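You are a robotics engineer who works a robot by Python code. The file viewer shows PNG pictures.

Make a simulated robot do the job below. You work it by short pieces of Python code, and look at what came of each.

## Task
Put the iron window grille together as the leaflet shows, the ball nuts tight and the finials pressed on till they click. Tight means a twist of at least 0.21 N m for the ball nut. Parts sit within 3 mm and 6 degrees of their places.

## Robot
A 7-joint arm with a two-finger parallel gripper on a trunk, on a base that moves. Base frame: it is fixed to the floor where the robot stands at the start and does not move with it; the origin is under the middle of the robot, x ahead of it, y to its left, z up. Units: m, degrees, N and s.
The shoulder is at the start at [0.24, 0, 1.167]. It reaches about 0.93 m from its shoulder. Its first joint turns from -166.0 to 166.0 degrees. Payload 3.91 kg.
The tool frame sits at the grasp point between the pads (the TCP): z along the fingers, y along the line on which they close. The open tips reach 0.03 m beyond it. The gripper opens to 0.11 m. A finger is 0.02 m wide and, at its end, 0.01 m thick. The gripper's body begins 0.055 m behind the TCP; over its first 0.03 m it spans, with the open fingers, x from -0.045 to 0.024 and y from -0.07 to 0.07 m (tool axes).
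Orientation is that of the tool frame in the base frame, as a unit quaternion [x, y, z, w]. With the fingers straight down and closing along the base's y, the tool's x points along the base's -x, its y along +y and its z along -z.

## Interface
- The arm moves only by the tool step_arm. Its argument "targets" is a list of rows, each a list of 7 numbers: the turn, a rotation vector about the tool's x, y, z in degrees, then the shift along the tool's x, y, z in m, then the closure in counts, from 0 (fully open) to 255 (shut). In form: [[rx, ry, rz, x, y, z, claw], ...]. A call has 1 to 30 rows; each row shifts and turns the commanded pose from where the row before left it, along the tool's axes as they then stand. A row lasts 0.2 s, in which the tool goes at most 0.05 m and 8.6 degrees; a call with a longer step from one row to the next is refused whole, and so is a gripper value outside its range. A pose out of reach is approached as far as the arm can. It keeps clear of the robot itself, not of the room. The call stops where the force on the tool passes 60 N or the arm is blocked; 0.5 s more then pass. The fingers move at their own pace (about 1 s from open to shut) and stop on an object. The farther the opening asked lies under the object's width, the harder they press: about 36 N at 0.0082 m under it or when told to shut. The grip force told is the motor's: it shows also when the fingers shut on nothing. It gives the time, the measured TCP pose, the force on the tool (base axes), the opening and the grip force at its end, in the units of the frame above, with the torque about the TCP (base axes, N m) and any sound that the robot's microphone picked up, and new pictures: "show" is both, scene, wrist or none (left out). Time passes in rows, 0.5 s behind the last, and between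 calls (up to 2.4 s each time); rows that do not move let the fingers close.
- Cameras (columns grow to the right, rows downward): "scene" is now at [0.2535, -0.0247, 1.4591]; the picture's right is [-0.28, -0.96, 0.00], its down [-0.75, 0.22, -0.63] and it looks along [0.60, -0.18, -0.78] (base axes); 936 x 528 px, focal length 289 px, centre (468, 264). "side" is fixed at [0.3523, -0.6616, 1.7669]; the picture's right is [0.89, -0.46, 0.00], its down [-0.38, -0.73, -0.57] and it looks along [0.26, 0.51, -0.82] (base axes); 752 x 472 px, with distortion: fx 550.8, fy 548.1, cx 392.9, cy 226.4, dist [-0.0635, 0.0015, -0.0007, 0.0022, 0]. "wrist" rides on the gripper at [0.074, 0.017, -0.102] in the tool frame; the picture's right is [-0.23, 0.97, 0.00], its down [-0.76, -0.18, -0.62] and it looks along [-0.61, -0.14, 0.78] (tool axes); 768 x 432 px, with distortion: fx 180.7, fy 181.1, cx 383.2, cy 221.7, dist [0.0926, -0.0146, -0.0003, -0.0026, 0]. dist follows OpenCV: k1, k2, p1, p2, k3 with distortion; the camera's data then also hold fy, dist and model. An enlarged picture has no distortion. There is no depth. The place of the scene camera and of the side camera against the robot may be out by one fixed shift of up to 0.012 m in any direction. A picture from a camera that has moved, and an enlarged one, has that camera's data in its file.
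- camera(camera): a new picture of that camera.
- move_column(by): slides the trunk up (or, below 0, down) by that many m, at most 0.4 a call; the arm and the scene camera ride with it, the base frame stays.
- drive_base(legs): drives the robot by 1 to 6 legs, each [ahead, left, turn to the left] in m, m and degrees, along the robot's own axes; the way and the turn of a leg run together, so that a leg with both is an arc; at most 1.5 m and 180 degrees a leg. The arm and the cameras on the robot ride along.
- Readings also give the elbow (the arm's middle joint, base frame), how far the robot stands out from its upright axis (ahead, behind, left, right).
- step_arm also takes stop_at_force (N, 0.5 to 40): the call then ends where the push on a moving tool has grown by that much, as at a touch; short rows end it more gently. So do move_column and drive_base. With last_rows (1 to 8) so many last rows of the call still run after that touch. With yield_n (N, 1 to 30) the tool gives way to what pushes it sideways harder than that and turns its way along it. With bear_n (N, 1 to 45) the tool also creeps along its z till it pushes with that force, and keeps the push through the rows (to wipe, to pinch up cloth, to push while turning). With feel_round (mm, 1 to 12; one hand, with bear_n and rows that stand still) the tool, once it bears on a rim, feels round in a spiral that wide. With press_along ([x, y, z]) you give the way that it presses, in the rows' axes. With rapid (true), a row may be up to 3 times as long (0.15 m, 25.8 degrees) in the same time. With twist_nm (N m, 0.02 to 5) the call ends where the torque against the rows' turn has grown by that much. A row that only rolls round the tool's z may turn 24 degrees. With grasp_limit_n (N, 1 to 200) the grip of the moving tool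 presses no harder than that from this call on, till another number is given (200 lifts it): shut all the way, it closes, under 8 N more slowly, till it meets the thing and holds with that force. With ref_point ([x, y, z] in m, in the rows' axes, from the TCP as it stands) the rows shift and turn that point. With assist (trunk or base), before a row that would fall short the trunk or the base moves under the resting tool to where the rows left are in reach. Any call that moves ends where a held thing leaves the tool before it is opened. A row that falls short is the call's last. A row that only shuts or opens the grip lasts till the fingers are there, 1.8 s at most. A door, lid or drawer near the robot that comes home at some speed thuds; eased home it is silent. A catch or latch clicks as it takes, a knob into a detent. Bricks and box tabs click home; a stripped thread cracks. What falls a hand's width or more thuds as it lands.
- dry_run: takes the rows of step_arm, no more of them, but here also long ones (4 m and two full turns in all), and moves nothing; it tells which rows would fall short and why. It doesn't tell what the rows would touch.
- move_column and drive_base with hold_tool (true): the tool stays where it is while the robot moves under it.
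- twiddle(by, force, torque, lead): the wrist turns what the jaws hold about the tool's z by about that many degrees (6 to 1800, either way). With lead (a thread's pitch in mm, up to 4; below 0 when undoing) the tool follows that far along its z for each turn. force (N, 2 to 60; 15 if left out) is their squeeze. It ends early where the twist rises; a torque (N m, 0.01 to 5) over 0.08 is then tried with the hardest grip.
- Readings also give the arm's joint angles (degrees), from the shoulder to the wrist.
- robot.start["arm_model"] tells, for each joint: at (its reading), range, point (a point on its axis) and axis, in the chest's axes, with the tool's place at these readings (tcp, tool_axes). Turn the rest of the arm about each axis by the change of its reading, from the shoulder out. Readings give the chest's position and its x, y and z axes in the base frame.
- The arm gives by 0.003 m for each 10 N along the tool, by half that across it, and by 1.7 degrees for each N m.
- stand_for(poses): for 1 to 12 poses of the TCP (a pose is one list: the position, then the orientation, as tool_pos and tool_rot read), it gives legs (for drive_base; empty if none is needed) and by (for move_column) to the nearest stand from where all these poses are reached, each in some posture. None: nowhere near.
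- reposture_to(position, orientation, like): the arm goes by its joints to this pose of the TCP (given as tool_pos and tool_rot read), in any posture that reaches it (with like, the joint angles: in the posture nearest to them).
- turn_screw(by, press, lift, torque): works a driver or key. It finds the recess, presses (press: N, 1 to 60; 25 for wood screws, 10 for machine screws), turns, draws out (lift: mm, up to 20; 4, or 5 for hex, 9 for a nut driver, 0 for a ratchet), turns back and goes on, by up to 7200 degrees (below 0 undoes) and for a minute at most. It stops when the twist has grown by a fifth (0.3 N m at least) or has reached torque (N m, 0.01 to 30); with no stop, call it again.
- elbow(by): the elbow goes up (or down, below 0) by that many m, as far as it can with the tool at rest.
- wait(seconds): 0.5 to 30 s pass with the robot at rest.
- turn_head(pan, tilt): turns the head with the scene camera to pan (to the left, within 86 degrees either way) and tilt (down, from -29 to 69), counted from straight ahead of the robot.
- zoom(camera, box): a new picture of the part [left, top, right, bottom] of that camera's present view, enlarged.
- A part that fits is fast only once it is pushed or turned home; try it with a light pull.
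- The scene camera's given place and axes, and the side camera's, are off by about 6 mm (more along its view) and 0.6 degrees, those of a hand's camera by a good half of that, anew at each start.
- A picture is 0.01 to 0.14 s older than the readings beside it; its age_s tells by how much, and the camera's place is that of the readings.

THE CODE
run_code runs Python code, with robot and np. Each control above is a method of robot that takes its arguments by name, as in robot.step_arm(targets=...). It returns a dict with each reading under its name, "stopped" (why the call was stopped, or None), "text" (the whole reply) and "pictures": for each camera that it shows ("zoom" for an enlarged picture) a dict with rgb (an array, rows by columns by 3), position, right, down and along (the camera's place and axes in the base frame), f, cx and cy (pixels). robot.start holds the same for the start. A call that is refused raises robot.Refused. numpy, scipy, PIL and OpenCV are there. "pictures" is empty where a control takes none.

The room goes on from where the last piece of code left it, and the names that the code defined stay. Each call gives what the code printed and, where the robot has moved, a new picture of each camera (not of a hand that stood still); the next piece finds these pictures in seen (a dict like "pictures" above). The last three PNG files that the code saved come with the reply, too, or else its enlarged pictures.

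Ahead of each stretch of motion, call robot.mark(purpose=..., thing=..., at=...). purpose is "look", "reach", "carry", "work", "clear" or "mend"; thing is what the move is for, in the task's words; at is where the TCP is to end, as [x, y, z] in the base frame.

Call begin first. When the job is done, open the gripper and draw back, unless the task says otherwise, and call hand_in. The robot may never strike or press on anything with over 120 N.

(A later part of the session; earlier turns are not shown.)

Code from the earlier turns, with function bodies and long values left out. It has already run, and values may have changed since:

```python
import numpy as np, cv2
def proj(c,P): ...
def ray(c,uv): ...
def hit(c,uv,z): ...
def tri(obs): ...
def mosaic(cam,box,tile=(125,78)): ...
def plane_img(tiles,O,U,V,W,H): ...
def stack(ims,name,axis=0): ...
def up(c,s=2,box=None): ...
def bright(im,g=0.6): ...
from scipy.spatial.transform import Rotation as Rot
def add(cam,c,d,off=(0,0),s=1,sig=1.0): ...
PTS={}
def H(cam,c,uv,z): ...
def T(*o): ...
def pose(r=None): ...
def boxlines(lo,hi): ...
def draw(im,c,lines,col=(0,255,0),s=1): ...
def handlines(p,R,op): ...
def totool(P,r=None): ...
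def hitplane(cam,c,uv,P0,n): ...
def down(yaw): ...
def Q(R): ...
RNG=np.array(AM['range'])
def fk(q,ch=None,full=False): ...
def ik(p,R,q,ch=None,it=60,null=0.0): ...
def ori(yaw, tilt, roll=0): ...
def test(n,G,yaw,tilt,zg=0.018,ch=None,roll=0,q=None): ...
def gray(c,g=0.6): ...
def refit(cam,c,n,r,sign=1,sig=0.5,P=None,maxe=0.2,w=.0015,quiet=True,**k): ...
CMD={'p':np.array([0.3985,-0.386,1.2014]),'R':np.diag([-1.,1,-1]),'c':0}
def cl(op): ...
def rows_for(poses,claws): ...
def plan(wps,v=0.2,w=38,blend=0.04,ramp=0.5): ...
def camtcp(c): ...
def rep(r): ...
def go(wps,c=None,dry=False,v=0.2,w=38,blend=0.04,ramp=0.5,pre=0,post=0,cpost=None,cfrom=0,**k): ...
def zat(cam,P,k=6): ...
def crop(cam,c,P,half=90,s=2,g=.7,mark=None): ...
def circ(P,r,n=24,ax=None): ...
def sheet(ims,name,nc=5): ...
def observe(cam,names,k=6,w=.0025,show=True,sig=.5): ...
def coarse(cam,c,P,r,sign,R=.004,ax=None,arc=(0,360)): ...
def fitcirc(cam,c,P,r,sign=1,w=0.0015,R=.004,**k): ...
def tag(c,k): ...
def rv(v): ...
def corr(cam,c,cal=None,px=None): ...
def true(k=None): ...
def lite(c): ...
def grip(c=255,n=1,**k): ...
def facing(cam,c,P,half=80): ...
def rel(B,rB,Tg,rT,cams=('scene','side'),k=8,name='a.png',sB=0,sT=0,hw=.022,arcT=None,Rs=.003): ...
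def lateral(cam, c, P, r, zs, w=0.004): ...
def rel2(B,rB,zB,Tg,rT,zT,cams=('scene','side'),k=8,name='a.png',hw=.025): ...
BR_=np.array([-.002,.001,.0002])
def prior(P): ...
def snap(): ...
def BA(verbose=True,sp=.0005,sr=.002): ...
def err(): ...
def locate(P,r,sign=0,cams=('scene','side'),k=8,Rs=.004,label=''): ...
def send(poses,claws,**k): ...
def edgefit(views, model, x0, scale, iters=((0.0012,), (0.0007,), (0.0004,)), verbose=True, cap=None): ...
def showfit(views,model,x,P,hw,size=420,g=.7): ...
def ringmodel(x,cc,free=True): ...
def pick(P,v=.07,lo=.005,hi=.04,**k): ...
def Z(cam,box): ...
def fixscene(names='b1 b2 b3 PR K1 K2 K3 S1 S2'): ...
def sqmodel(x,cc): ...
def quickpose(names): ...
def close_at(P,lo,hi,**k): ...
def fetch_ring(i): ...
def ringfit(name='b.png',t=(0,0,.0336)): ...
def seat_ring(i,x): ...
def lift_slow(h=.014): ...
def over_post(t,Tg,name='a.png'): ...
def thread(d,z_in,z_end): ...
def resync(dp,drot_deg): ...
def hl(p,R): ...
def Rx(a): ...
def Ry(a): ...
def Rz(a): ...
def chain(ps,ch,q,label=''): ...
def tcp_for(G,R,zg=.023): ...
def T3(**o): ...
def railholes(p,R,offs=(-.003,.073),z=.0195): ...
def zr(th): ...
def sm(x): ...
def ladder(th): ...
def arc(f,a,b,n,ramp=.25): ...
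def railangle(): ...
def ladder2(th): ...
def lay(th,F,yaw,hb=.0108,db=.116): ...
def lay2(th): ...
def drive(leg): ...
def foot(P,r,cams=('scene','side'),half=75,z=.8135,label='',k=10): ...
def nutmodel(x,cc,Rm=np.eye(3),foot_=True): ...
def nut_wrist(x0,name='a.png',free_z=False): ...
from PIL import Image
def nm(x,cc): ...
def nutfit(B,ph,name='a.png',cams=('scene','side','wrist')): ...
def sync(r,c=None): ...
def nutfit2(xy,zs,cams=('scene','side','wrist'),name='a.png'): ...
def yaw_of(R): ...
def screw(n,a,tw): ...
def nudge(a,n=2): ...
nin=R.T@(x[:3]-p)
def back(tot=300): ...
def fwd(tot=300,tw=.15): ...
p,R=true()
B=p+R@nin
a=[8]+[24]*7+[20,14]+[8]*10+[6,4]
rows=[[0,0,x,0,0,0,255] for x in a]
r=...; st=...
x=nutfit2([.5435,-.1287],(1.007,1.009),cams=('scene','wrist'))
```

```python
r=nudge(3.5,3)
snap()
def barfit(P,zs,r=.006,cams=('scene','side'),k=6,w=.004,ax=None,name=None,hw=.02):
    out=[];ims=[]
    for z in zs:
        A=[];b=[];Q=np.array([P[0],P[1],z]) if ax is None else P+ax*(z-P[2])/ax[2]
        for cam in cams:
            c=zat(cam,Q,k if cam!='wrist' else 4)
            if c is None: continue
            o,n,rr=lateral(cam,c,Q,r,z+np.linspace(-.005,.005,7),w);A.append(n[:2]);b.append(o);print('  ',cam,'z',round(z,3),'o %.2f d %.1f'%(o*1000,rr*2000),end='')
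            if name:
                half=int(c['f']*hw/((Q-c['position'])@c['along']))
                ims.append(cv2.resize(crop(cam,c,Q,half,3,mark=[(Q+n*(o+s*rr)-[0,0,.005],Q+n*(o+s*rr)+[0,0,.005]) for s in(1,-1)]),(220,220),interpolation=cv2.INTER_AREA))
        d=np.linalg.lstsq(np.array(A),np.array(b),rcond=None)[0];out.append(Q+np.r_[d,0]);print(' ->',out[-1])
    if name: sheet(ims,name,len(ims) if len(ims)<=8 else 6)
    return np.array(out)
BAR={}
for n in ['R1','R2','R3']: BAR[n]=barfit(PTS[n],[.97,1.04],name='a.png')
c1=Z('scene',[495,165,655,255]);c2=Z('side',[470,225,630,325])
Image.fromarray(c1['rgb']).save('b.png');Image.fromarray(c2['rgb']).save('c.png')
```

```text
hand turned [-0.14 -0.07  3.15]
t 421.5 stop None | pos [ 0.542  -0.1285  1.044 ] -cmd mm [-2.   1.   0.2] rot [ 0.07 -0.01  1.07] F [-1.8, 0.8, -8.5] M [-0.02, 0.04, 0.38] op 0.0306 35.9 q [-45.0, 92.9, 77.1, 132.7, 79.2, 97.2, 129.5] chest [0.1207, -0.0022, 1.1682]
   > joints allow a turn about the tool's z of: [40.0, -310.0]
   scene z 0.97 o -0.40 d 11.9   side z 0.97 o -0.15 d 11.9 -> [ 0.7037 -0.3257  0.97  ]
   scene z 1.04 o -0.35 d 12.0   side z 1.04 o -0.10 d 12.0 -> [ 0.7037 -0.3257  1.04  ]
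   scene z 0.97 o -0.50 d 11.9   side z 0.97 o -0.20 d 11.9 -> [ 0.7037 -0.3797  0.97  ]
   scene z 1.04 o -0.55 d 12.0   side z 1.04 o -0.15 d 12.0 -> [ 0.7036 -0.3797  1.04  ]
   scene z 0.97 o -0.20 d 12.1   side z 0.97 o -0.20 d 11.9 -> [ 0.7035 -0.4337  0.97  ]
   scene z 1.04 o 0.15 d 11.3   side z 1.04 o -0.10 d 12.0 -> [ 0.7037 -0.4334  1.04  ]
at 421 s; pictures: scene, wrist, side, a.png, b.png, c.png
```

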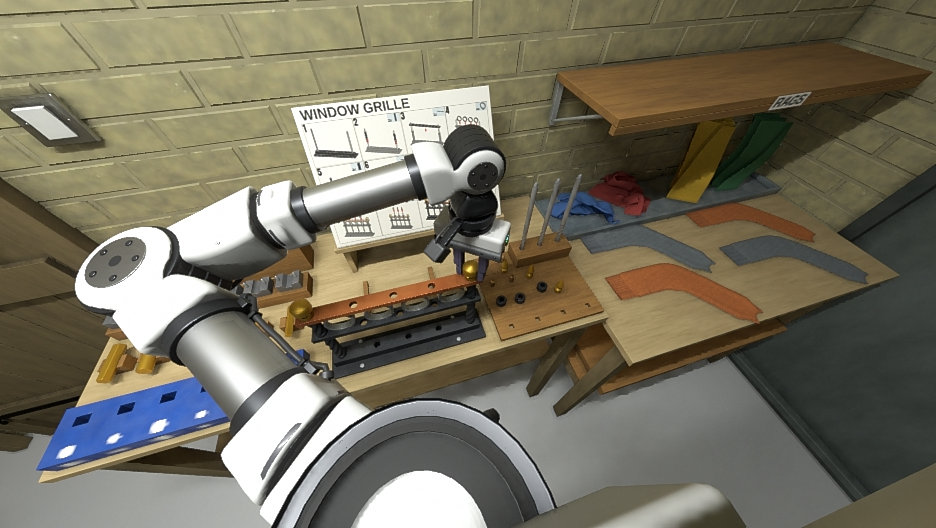

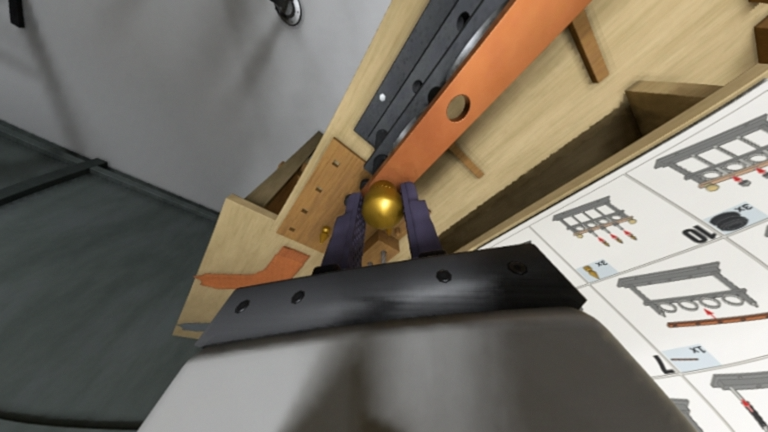

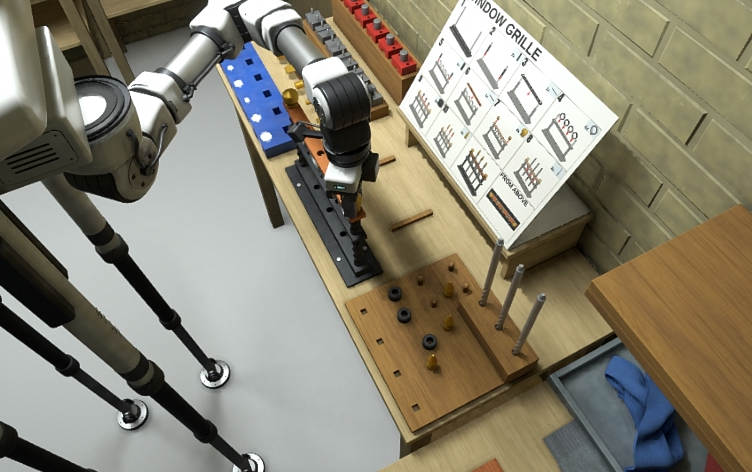

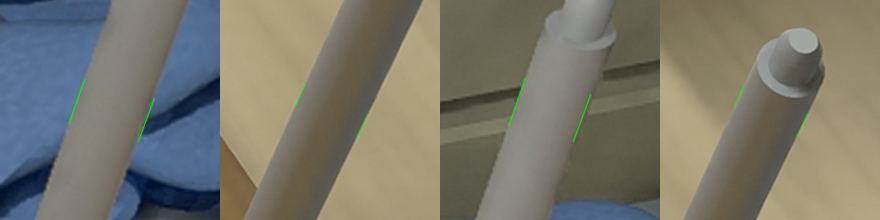

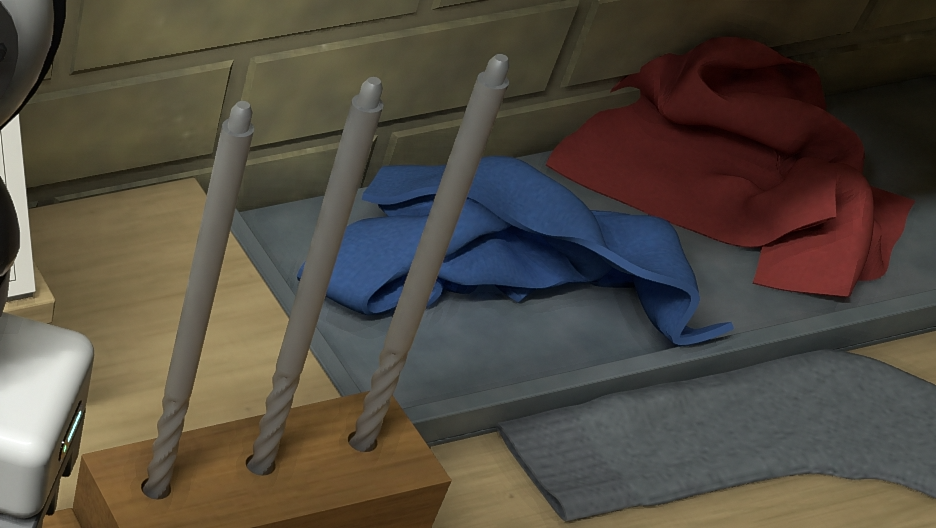

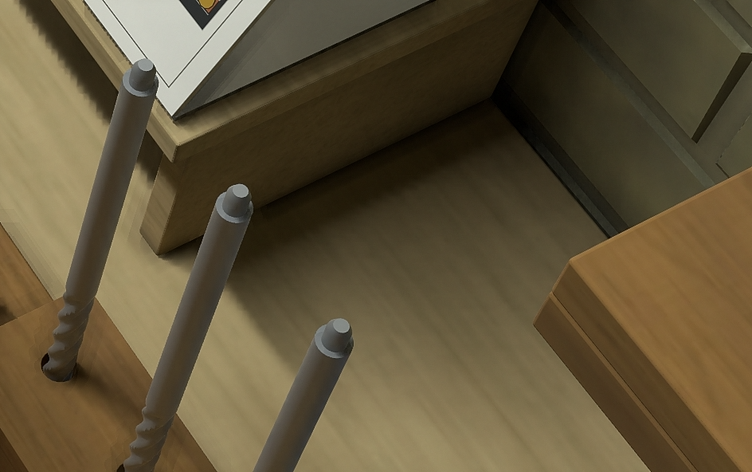

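```python
robot.mark(purpose='clear',thing='second ball nut',at=[.5435,-.1286,1.10])
r=grip(cl(.042))
p,R=pose(r);CMD['p']=p-BR_;CMD['R']=R
P=np.array([.7037,-.3257,1.044])
robot.mark(purpose='reach',thing='first bar',at=P.tolist())
W=[((CMD['p'][0],CMD['p'][1],1.115),CMD['R']),((.7037,-.3257,1.135),ori(75,0)),((.7037,-.3257,1.10),ori(85,0))]
go(W,v=[.1,.2,.08],w=42,blend=[.02,.03],dry=True)
r=go(W,c=cl(.032),cfrom=1.2,v=[.1,.2,.08],w=42,blend=[.02,.03])
snap();fixscene('b1 b2 b3 K1 K2 K3 t2 t4');quickpose('K1 K2 K3 t2 t4 t6');p,R=true();print(p,err())
ims=[]
for cam in ['scene','side','wrist']:
    Q=np.array([.7037,-.3257,1.066]);c=zat(cam,Q,8 if cam!='wrist' else 4.5)
    half=int(c['f']*.04/((Q-c['position'])@c['along']))
    ims.append(cv2.resize(crop(cam,c,Q,half,3,mark=circ(Q,.003)+circ(Q-[0,0,.012],.006)),(420,420),interpolation=cv2.INTER_AREA))
sheet(ims,'a.png',3)
```

```text
t 422.6 stop None | pos [ 0.5421 -0.1286  1.044 ] -cmd mm [-1.9  0.9  0.2] rot [ 0.03 -0.11  0.97] F [-0.2, -1.2, 1.0] M [0.01, 0.02, 0.03] op 0.0417 0.0 q [-45.0, 92.9, 77.2, 132.6, 79.3, 97.2, 129.6] chest [0.1203, -0.0021, 1.1683]
   > mean force: [-0.34, 0.18, -0.32]
   > joints allow a turn about the tool's z of: [40.0, -310.0]
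22 every row is in reach
t 428.1 stop None | pos [ 0.6995 -0.3251  1.1011] -cmd mm [-4.2  0.6  1.1] rot [-0.15  0.17 -0.84] F [0.2, -0.2, 0.9] M [-0.02, -0.01, -0.03] op 0.0317 0.0 q [-7.7, 110.9, 94.0, 80.7, 68.5, 89.4, 23.6] chest [0.1204, -0.0022, 1.1679]
   > joints allow a turn about the tool's z of: [150.0, -200.0]
scene shift [-0.1  -0.01  0.13] ['b3', 'K1', 'K2', 'K3'] 0.2
hand err mm [-2.6 -0.6  0.3] [-0.12  0.18 -0.86] prior [-2.8 -1.   0.4] ['K1', 'K2', 'K3'] 0.6
[ 0.7011 -0.3263  1.1003] [-0.0026 -0.0006  0.0003]
at 428 s; pictures: scene, wrist, side, a.png
```

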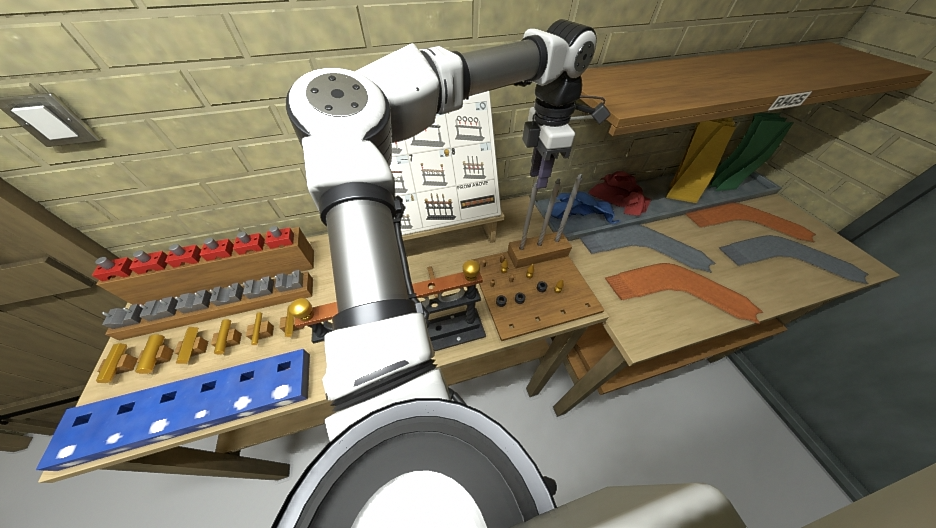

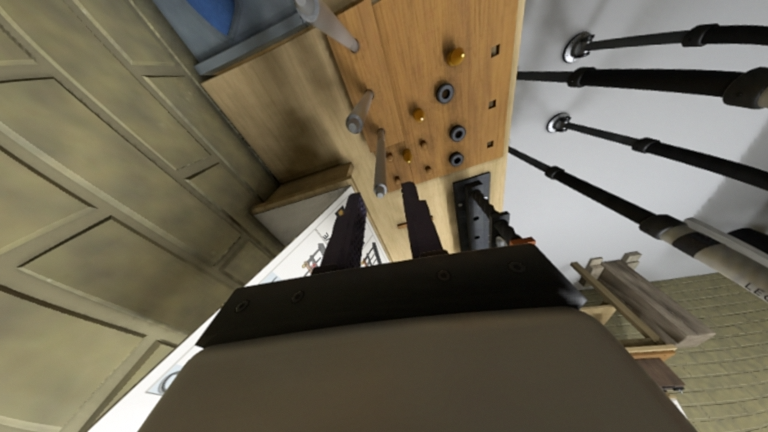

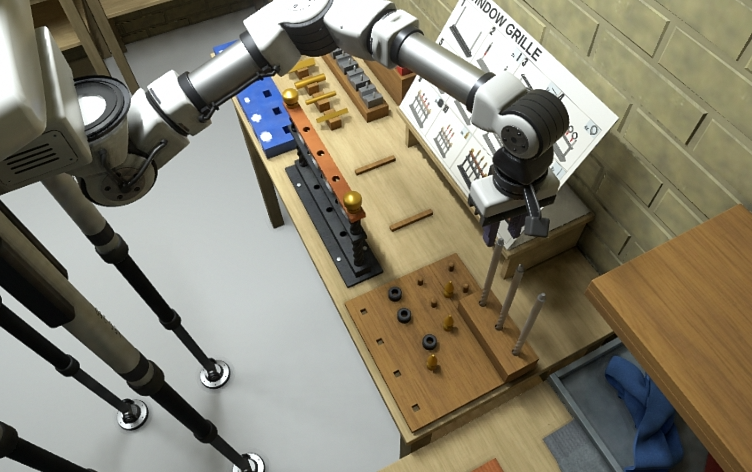

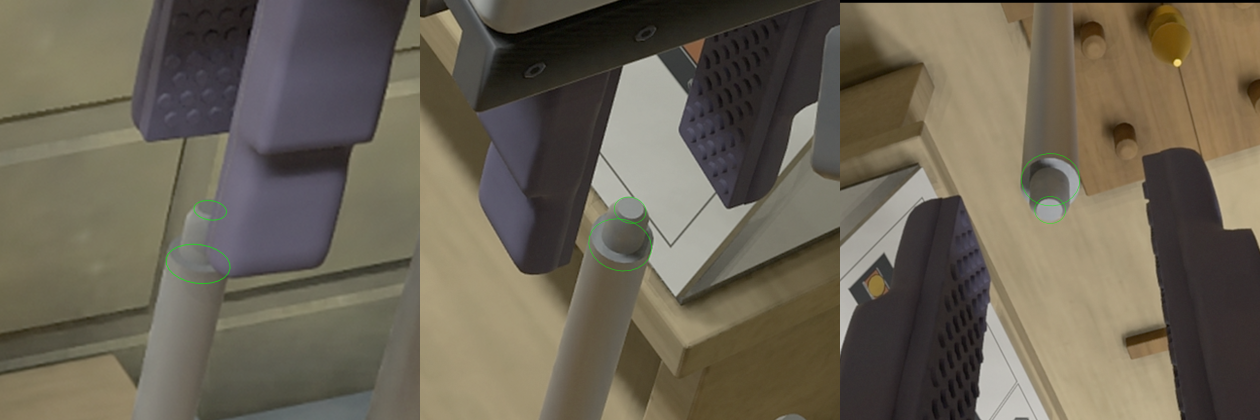

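```python
e=err();G=P-e
dp=np.array([-.0022,-.0006,.0003]);resync(dp,[-.08,.12,-.85]);G=G+dp
r=go([((G[0],G[1],1.09),ori(85,0)),G],v=.07,ramp=.3,blend=.005)
snap();quickpose('K1 K2 K3');p,R=true();print(p,err())
def bar_wrist(P,zs,name='a.png',ax=np.array([0,0,1.])):
    ims=[];out=[]
    for z in zs:
        Q=P+ax*(z-P[2])/ax[2];c=zat('wrist',Q,5);o,n,rr=lateral('wrist',c,Q,.006,z+np.linspace(-.003,.003,5),.003);out.append((o,n));print('wrist z',round(z,3),'o %.2f d %.1f'%(o*1000,rr*2000),n[:2].round(2))
        half=int(c['f']*.025/((Q-c['position'])@c['along']))
        ims.append(cv2.resize(crop('wrist',c,Q,half,3,mark=[(Q+n*(o+s*rr)-[0,0,.003],Q+n*(o+s*rr)+[0,0,.003]) for s in(1,-1)]),(300,300),interpolation=cv2.INTER_AREA))
    sheet(ims,name,len(ims));return out
bar_wrist(P,[.95,1.0,1.04])
```

```text
t 429.5 stop None | pos [ 0.702  -0.3263  1.0432] -cmd mm [-2.1 -0.6 -0.8] rot [ 0.01  0.16 -0.19] F [-0.3, 0.0, -0.1] M [0.01, 0.01, 0.01] op 0.0317 0.0 q [-7.4, 106.9, 97.5, 82.7, 72.0, 85.1, 21.7] chest [0.1204, -0.0022, 1.1679]
   > joints allow a turn about the tool's z of: [150.0, -200.0]
hand err mm [-0.4 -1.6 -0.9] [ 0.1   0.21 -0.12] prior [-0.1 -2.1 -1. ] ['K1', 'K2', 'K3'] 0.2
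[ 0.7037 -0.3273  1.0431] [-0.0004 -0.0016 -0.0009]
wrist z 0.95 o 0.20 d 12.2 [-0.95  0.3 ]
wrist z 1.0 o 0.00 d 11.8 [-0.95  0.3 ]
wrist z 1.04 o 0.00 d 11.9 [-0.95  0.3 ]
at 430 s; pictures: scene, wrist, side, a.png
```

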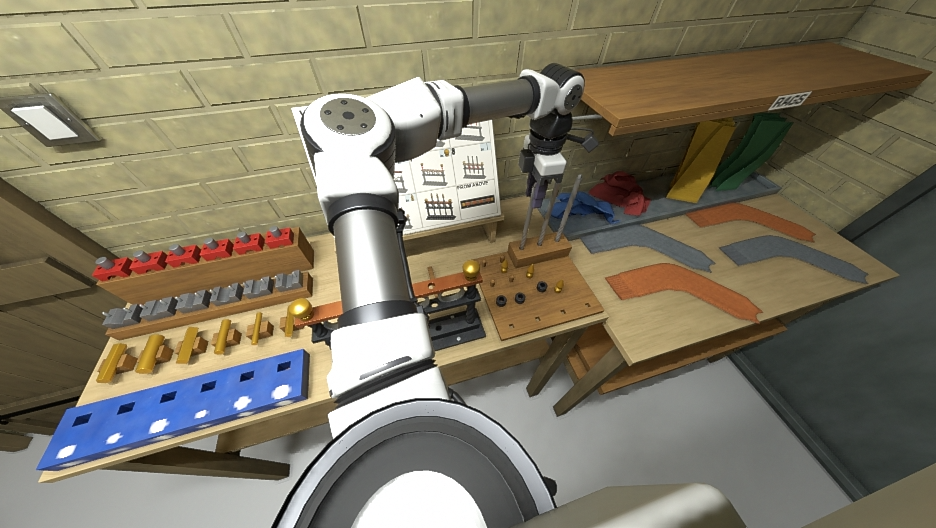

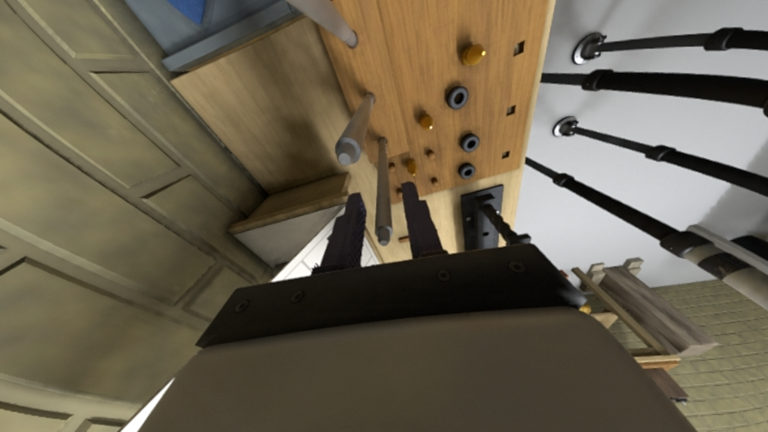

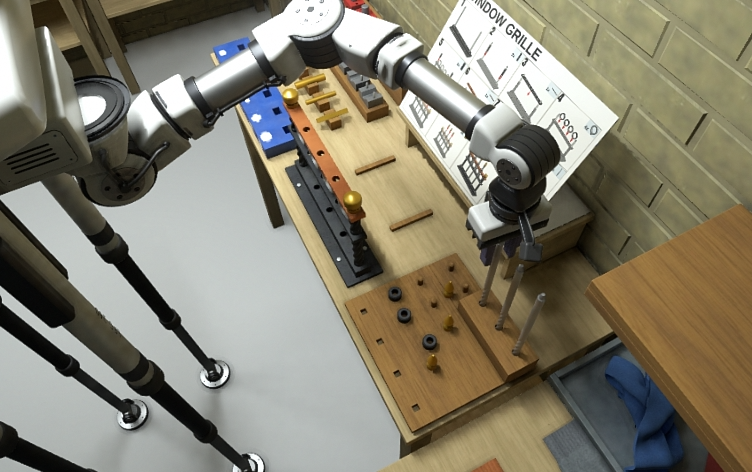

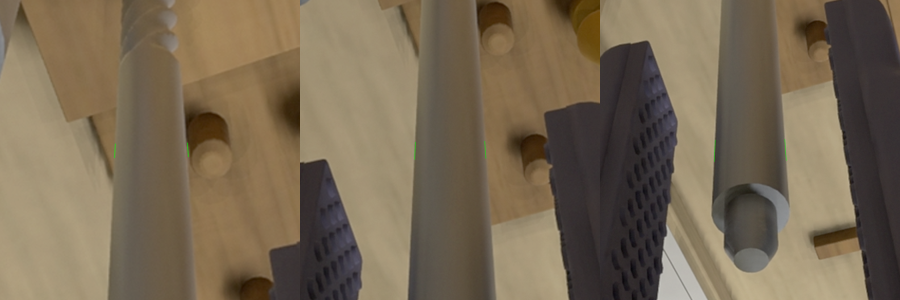

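```python
close_at([.7037,-.3257,1.0435],.008,.014)
robot.mark(purpose='carry',thing='first bar',at=[.5436,.0873,1.046])
r=go([CMD['p']+[0,0,.05]],v=.03,ramp=.3,stop_at_force=10)
snap();quickpose('K1 K2 K3');p,R=true();print(p,err())
bb=barfit(p,[.965,1.0,1.035],cams=('scene','side','wrist'),name='b.png')
Q=np.r_[p[:2],p[2]-.2295];ims=[]
for cam in ['scene','side','wrist']:
    c=zat(cam,Q,8 if cam!='wrist' else 6)
    half=int(c['f']*.035/((Q-c['position'])@c['along']))
    ims.append(cv2.resize(crop(cam,c,Q,half,3,mark=circ(Q,.006)),(420,420),interpolation=cv2.INTER_AREA))
sheet(ims,'a.png',3)
```

```text
correction mm [0.  1.6 0.4]
t 430.6 stop None | pos [ 0.7003 -0.324   1.0448] -cmd mm [-3.8  0.1  0.4] rot [ 0.    0.   -0.19] F [-0.4, 0.3, 0.2] M [-0.02, -0.03, 0.0] op 0.0111 36.0 q [-7.9, 107.0, 97.5, 83.1, 72.0, 85.0, 21.7] chest [0.1203, -0.0022, 1.1679]
   > joints allow a turn about the tool's z of: [150.0, -200.0]
t 433.2 stop None | pos [ 0.703  -0.3236  1.0942] -cmd mm [-1.1  0.5 -0.2] rot [ 0.01  0.16 -0.19] F [1.0, -0.4, -1.0] M [-0.04, -0.01, -0.02] op 0.0111 36.3 q [-7.6, 110.3, 94.4, 80.5, 69.0, 89.3, 23.2] chest [0.1204, -0.0022, 1.1679]
   > joints allow a turn about the tool's z of: [150.0, -200.0]
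hand err mm [-0.  -0.5 -0.4] [-0.01  0.14 -0.11] prior [ 0.4 -0.5 -0.5] ['K1', 'K2', 'K3'] 0.2
[ 0.7041 -0.3246  1.094 ] [-0.     -0.0005 -0.0004]
   scene z 0.965 o -1.10 d 11.7   side z 0.965 o -0.80 d 11.8   wrist z 0.965 o -0.05 d 12.2 -> [ 0.7039 -0.3258  0.965 ]
   scene z 1.0 o -1.05 d 11.9   side z 1.0 o -0.90 d 11.9   wrist z 1.0 o -0.40 d 11.5 -> [ 0.7041 -0.3258  1.    ]
   scene z 1.035 o -0.95 d 12.0   side z 1.035 o -0.80 d 12.0   wrist z 1.035 o -0.25 d 11.9 -> [ 0.7041 -0.3257  1.035 ]
at 433 s; pictures: scene, wrist, side, b.png, a.png
```

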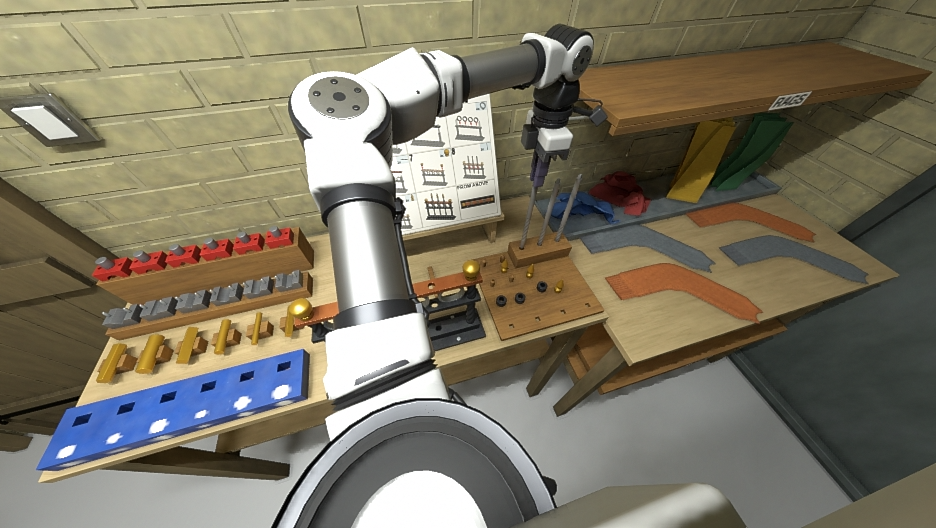

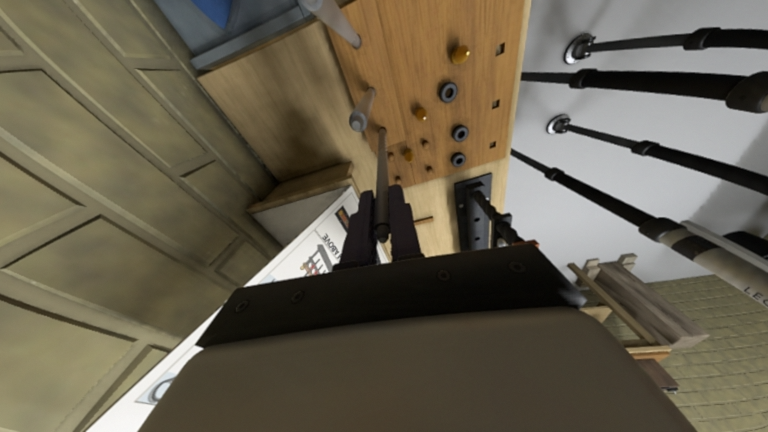

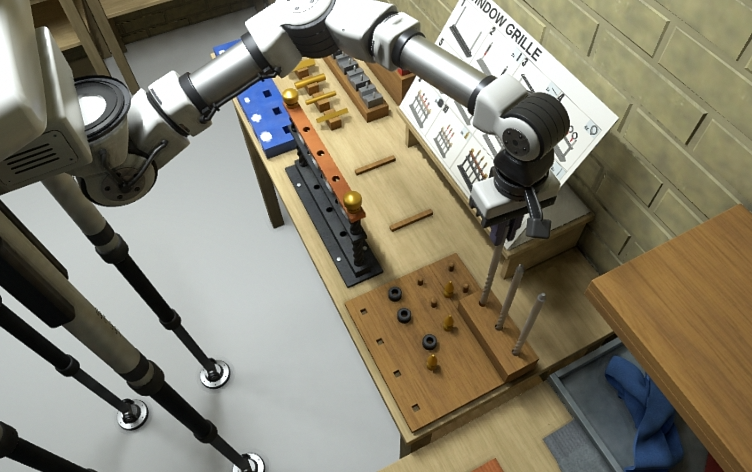

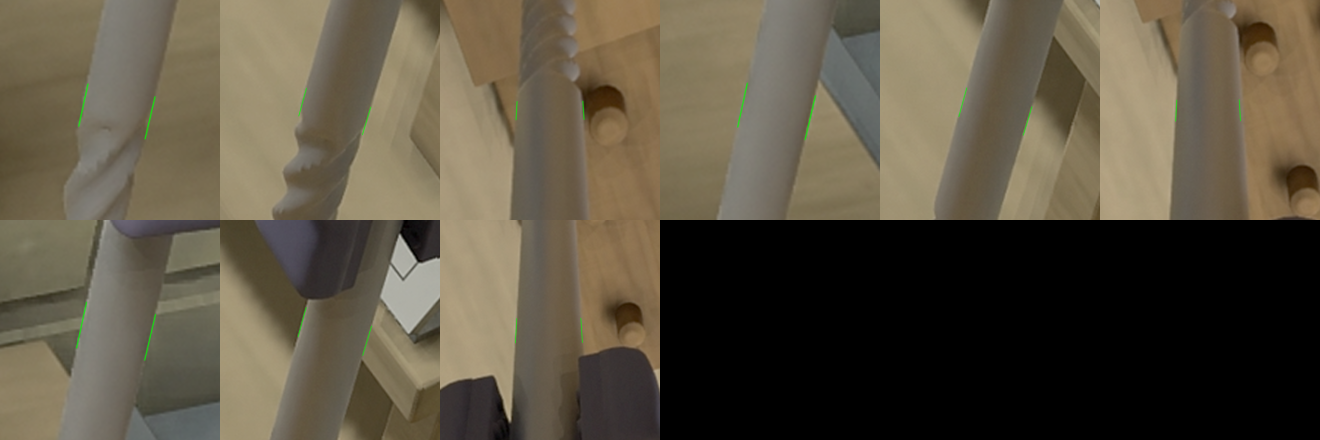

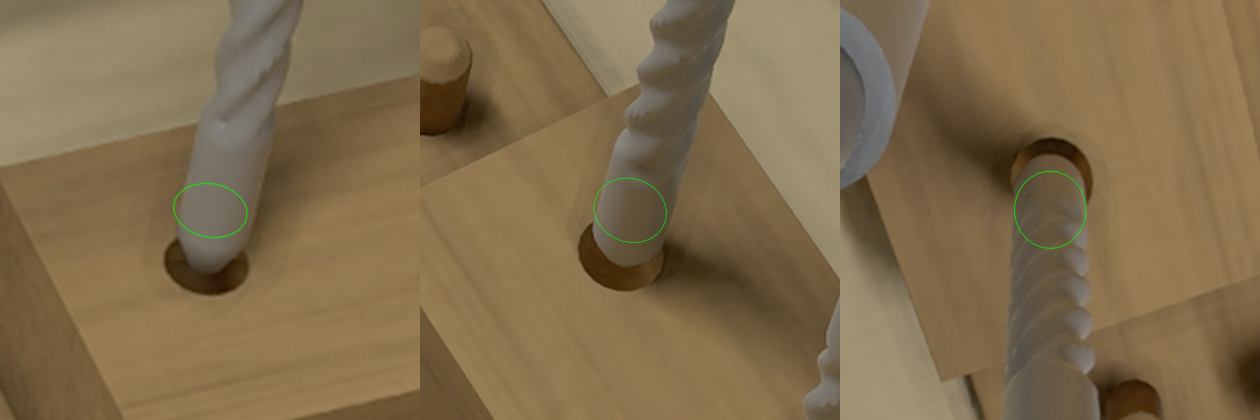

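```python
ims=[]
for cam in ['scene','side']:
    Q=np.array([.7038,-.3258,.855]);c=zat(cam,Q,10)
    half=int(c['f']*.02/((Q-c['position'])@c['along']))
    ims.append(cv2.resize(crop(cam,c,Q,half,4,mark=circ(Q+[0,0,-.003],.003)+circ(Q+[0,0,.005],.006)),(600,600),interpolation=cv2.INTER_AREA))
sheet(ims,'a.png',2)
```

```text
at 433 s; pictures: a.png
```

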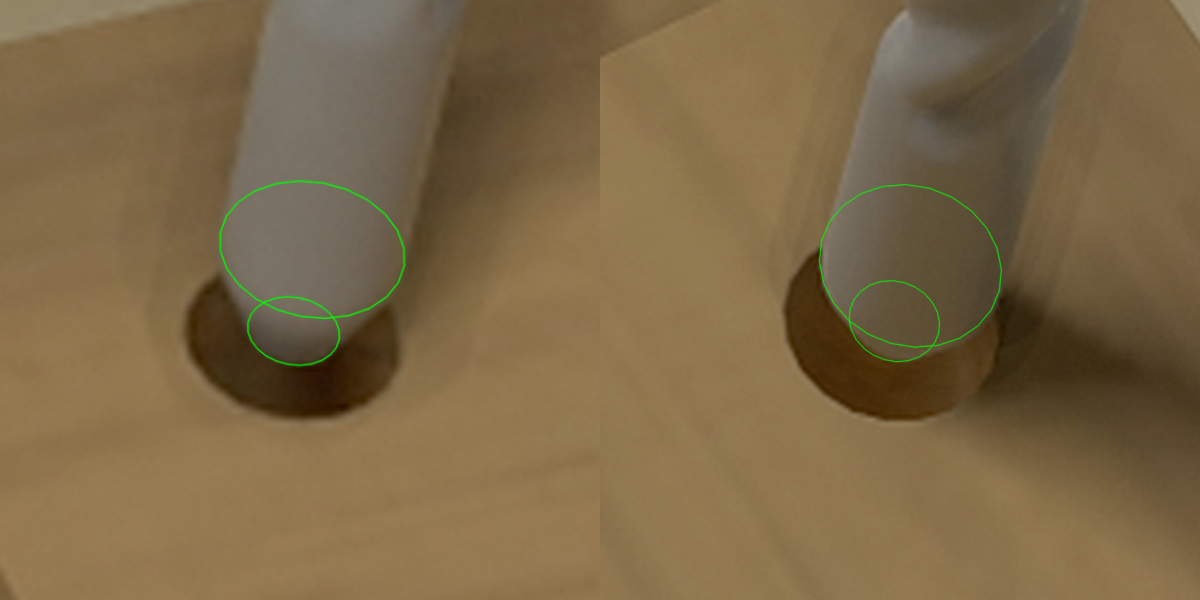

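```python
Yb=85
def barpath(y,via=(.625,-.09)):
    p=CMD['p']
    return [(p[0],p[1],1.14),((via[0],via[1],1.272),ori(Yb,0)),((.5436,y,1.272),ori(Yb,0)),((.5436,y,1.257),ori(Yb,0))]
W=barpath(.0873)
go(W+[(.5436,.0873,1.05)],v=[.08,.16,.16,.05,.1],blend=[.025,.06,.012,0],ramp=.7,dry=True)
for y in [.0873,.0173,-.0527]:
    for z in [1.272,1.257,1.15,1.05]:
        q,e=ik(np.array([.5436,y,z]),ori(Yb,0),[-60,115,70,110,55,105,50],np.array(r['chest position']),null=.02);print(y,z,q.round(0),round(e,5),np.minimum(q-RNG[:,0],RNG[:,1]-q).min().round(0))
print(RNG)
```

```text
33 every row is in reach
0.0873 1.272 [-83. 116.  54. 113.  50. 108.  50.] 0.0 7.0
0.0873 1.257 [-83. 115.  55. 115.  51. 107.  49.] 0.0 8.0
0.0873 1.15 [-84. 107.  65. 127.  61.  98.  46.] 0.0 17.0
0.0873 1.05 [-84. 101.  79. 134.  74.  90.  44.] 0.0 13.0
0.0173 1.272 [-73. 116.  53. 115.  49. 107.  37.] 0.0 8.0
0.0173 1.257 [-73. 115.  54. 117.  50. 106.  37.] 0.0 9.0
0.0173 1.15 [-74. 108.  65. 129.  60.  97.  34.] 0.0 16.0
0.0173 1.05 [-74. 103.  79. 136.  73.  88.  32.] 0.0 11.0
-0.0527 1.272 [-60. 117.  54. 114.  49. 107.  26.] 0.0 7.0
-0.0527 1.257 [-61. 116.  55. 116.  50. 106.  25.] 0.0 8.0
-0.0527 1.15 [-62. 110.  66. 128.  60.  96.  23.] 0.0 14.0
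-0.0527 1.05 [-61. 105.  80. 135.  72.  87.  20.] 0.0 12.0
[[-164.  164.]
 [ -66.  124.]
 [-147.  147.]
 [   2.  147.]
 [-164.  164.]
 [-115.  115.]
 [-172.  172.]]
at 433 s; pictures: scene, wrist, side
```

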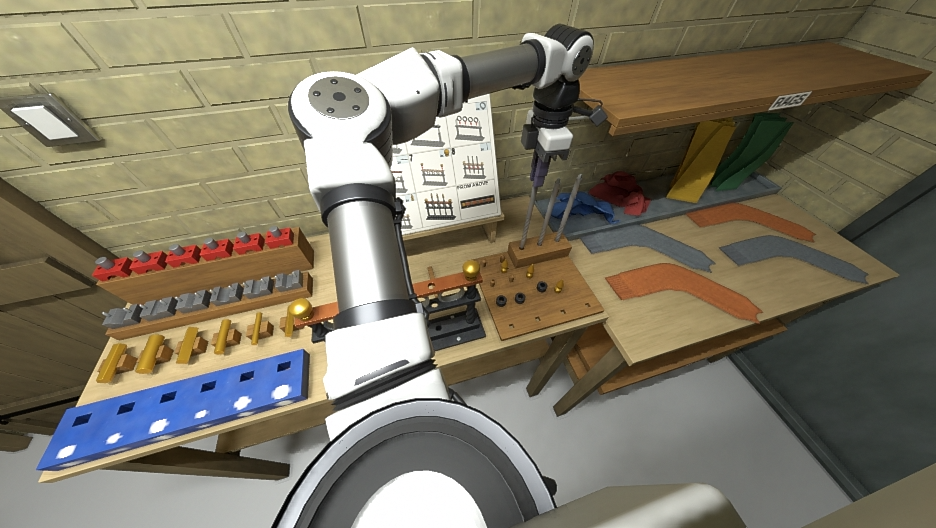

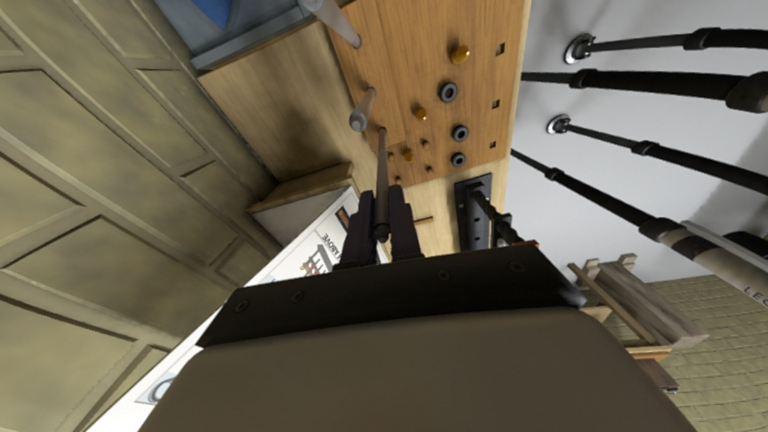

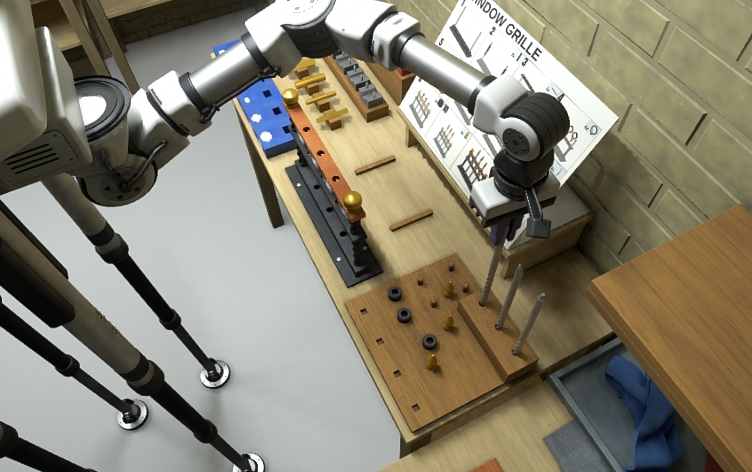

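```python
r=go(W,v=[.08,.16,.16,.05],blend=[.025,.06,.012],ramp=.7)
def barhover(y,lm='t2 t4 t6 K1 K2 K3 b1 b2 b3'):
    snap();fixscene(lm);quickpose(lm);p,R=true();print(p,err())
    zt=p[2]-.242
    bb=barfit(p,[zt+.016,zt+.125,zt+.195],cams=('scene','side','wrist'),name='b.png',w=.005)
    f=np.polyfit(bb[:,2],bb[:,:2],1);print('lean deg (dx/dz,dy/dz)',np.degrees(f[0]).round(2),'tip xy',f[0]*zt+f[1],'off mm',((f[0]*zt+f[1]-[.5436,y])*1000).round(1))
    Q=np.r_[f[0]*zt+f[1],zt];ims=[]
    for cam in ['scene','side','wrist']:
        c=zat(cam,Q,8 if cam!='wrist' else 6)
        half=int(c['f']*.03/((Q-c['position'])@c['along']))
        ims.append(cv2.resize(crop(cam,c,Q,half,3,mark=circ(Q,.003)+circ([.5436,y,1.0073],.007)),(420,420),interpolation=cv2.INTER_AREA))
    sheet(ims,'a.png',3);return f,Q
f,Q=barhover(.0873)
```

```text
t 438.2 stop None | pos [0.5407 0.0878 1.257 ] -cmd mm [-2.9  0.5  0. ] rot [ 0.01  0.16 -0.11] F [0.1, -0.7, -1.6] M [0.04, 0.0, 0.0] op 0.0111 36.1 q [-80.7, 111.4, 53.6, 115.5, 52.8, 110.1, 46.3] chest [0.1205, -0.0016, 1.1685]
   > joints allow a turn about the tool's z of: [130.0, -10.0]
scene shift [-0.03 -0.06  0.17] ['t2', 't4', 't6', 'K1', 'K2', 'K3', 'b1', 'b2', 'b3'] 0.5
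hand err mm [-1.6 -1.  -0.1] [ 0.03  0.17 -0.08] prior [-1.2 -1.3  0.1] ['t2', 't4', 't6'] 0.5
[0.542  0.0863 1.2569] [-0.0016 -0.001  -0.0001]
   scene z 1.031 o -0.75 d 11.9   side z 1.031 o 0.65 d 11.7   wrist z 1.031 o 0.15 d 12.2 -> [0.5412 0.0852 1.0309]
   scene z 1.14 o -0.80 d 11.9   side z 1.14 o 0.35 d 12.1   wrist z 1.14 o 0.05 d 12.0 -> [0.5415 0.0852 1.1399]
   scene z 1.21 o -0.90 d 12.0   side z 1.21 o 0.30 d 12.1   wrist z 1.21 o -0.15 d 12.2 -> [0.5416 0.0852 1.2099]
lean deg (dx/dz,dy/dz) [ 0.11 -0.01] tip xy [0.5412 0.0852] off mm [-2.4 -2.1]
at 438 s; pictures: scene, wrist, side, b.png, a.png
```

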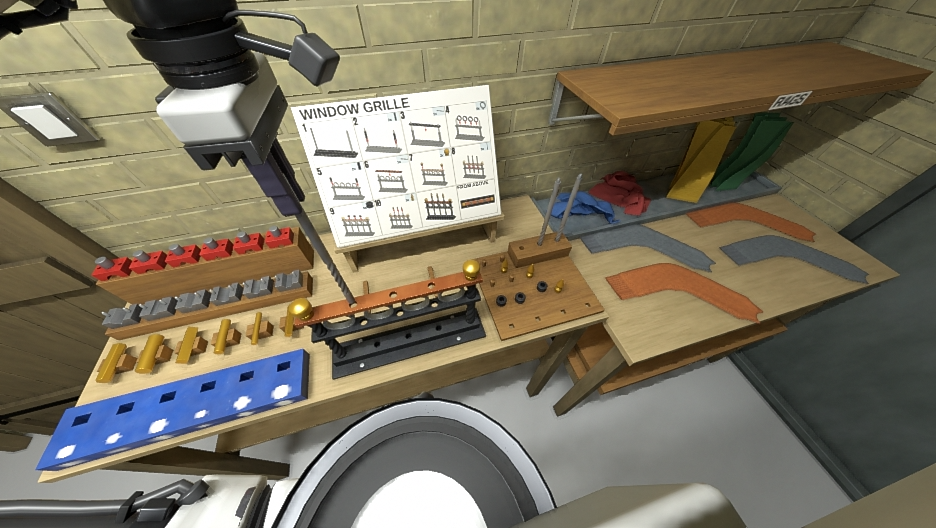

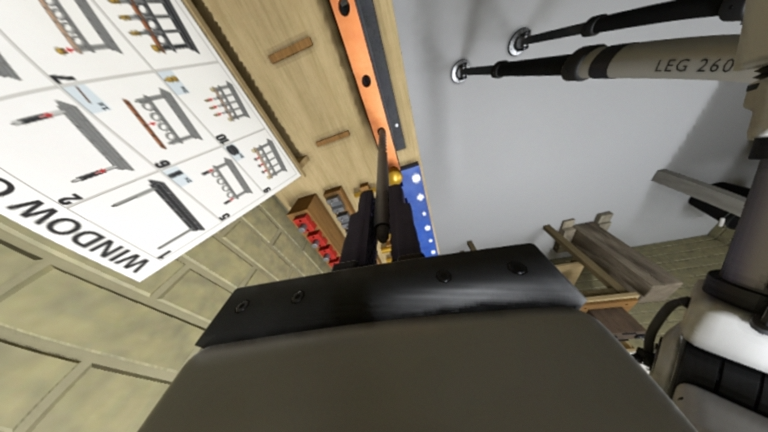

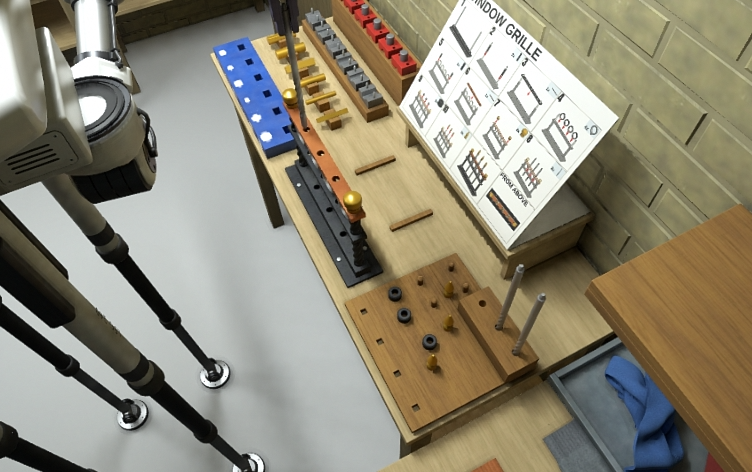

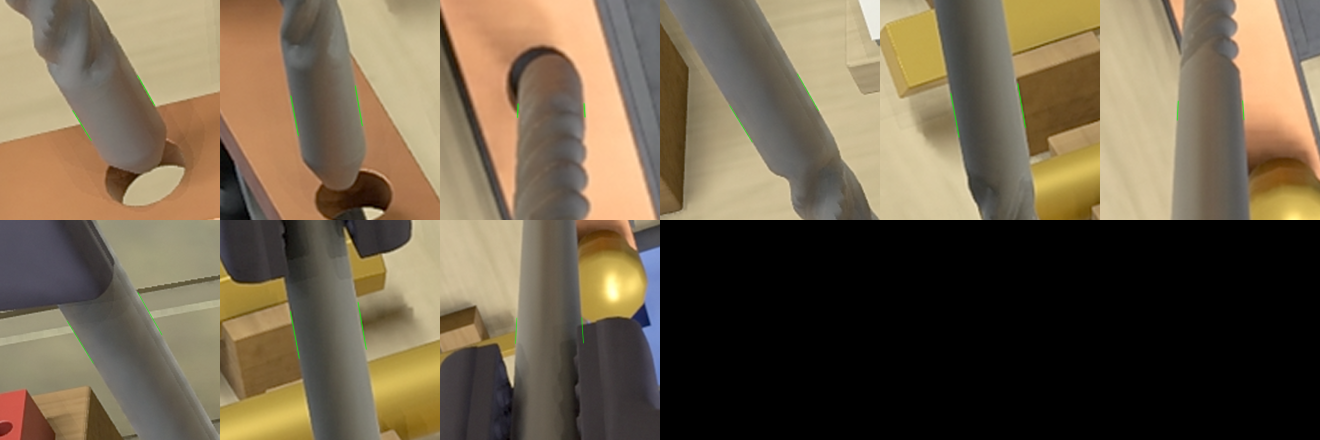

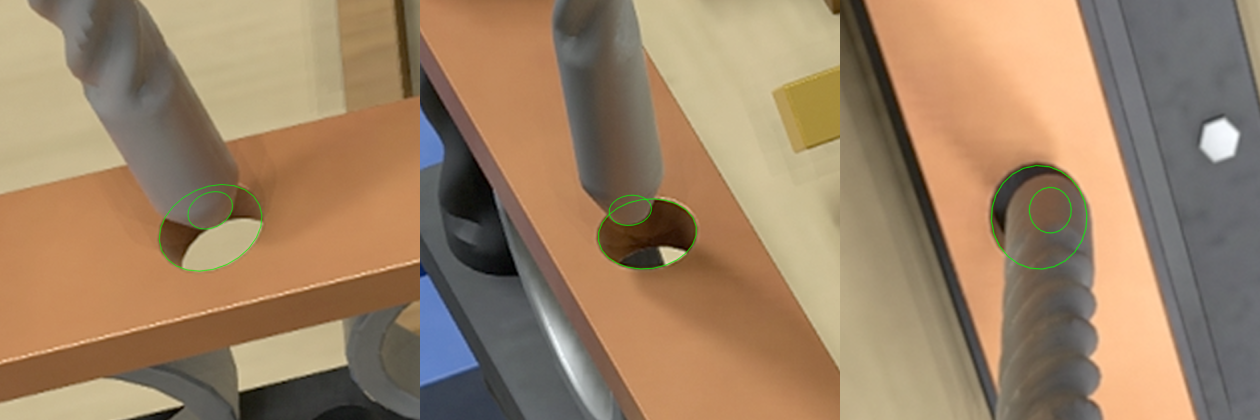

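```python
X=CMD['p'][:2]+[.0022,.0021]
r=go([(*X,1.252),(*X,1.172)],v=.025,ramp=.2,blend=.002,stop_at_force=7)
snap();fixscene('t4 t6 K1 K2 K3 b1 b2 b3');quickpose('t4 t6 K1 K2 K3');p,R=true();print(p,err())
bb=barfit(np.r_[.5436,.0873,1],[1.05,1.12],cams=('scene','side','wrist'),name='b.png',w=.003)
c=Z('scene',[290,260,430,380]);Image.fromarray(c['rgb']).save('a.png')
```

```text
t 442.4 stop None | pos [0.5424 0.0893 1.1714] -cmd mm [-3.4 -0.1 -0.6] rot [ 0.01  0.16 -0.19] F [-0.3, -0.3, -2.5] M [0.05, -0.02, 0.02] op 0.0111 35.8 q [-84.0, 108.0, 63.1, 125.0, 59.3, 100.2, 46.9] chest [0.1209, -0.0021, 1.1698]
   > joints allow a turn about the tool's z of: [130.0, -20.0]
scene shift [-0.04 -0.01  0.17] ['t4', 't6', 'K1', 'K2', 'K3', 'b1', 'b2', 'b3'] 0.8
hand err mm [-1.2 -1.  -0.5] [ 0.09  0.16 -0.12] prior [-1.2 -1.4 -0.5] ['t4'] 0.1
[0.5446 0.0884 1.1715] [-0.0012 -0.001  -0.0005]
   scene z 1.05 o 0.10 d 11.8   side z 1.05 o -0.45 d 11.9   wrist z 1.05 o -0.50 d 11.7 -> [0.5442 0.0876 1.05  ]
   scene z 1.12 o 0.05 d 11.8   side z 1.12 o -0.70 d 11.8   wrist z 1.12 o -0.60 d 11.9 -> [0.5444 0.0877 1.12  ]
at 442 s; pictures: scene, wrist, side, b.png, a.png
```

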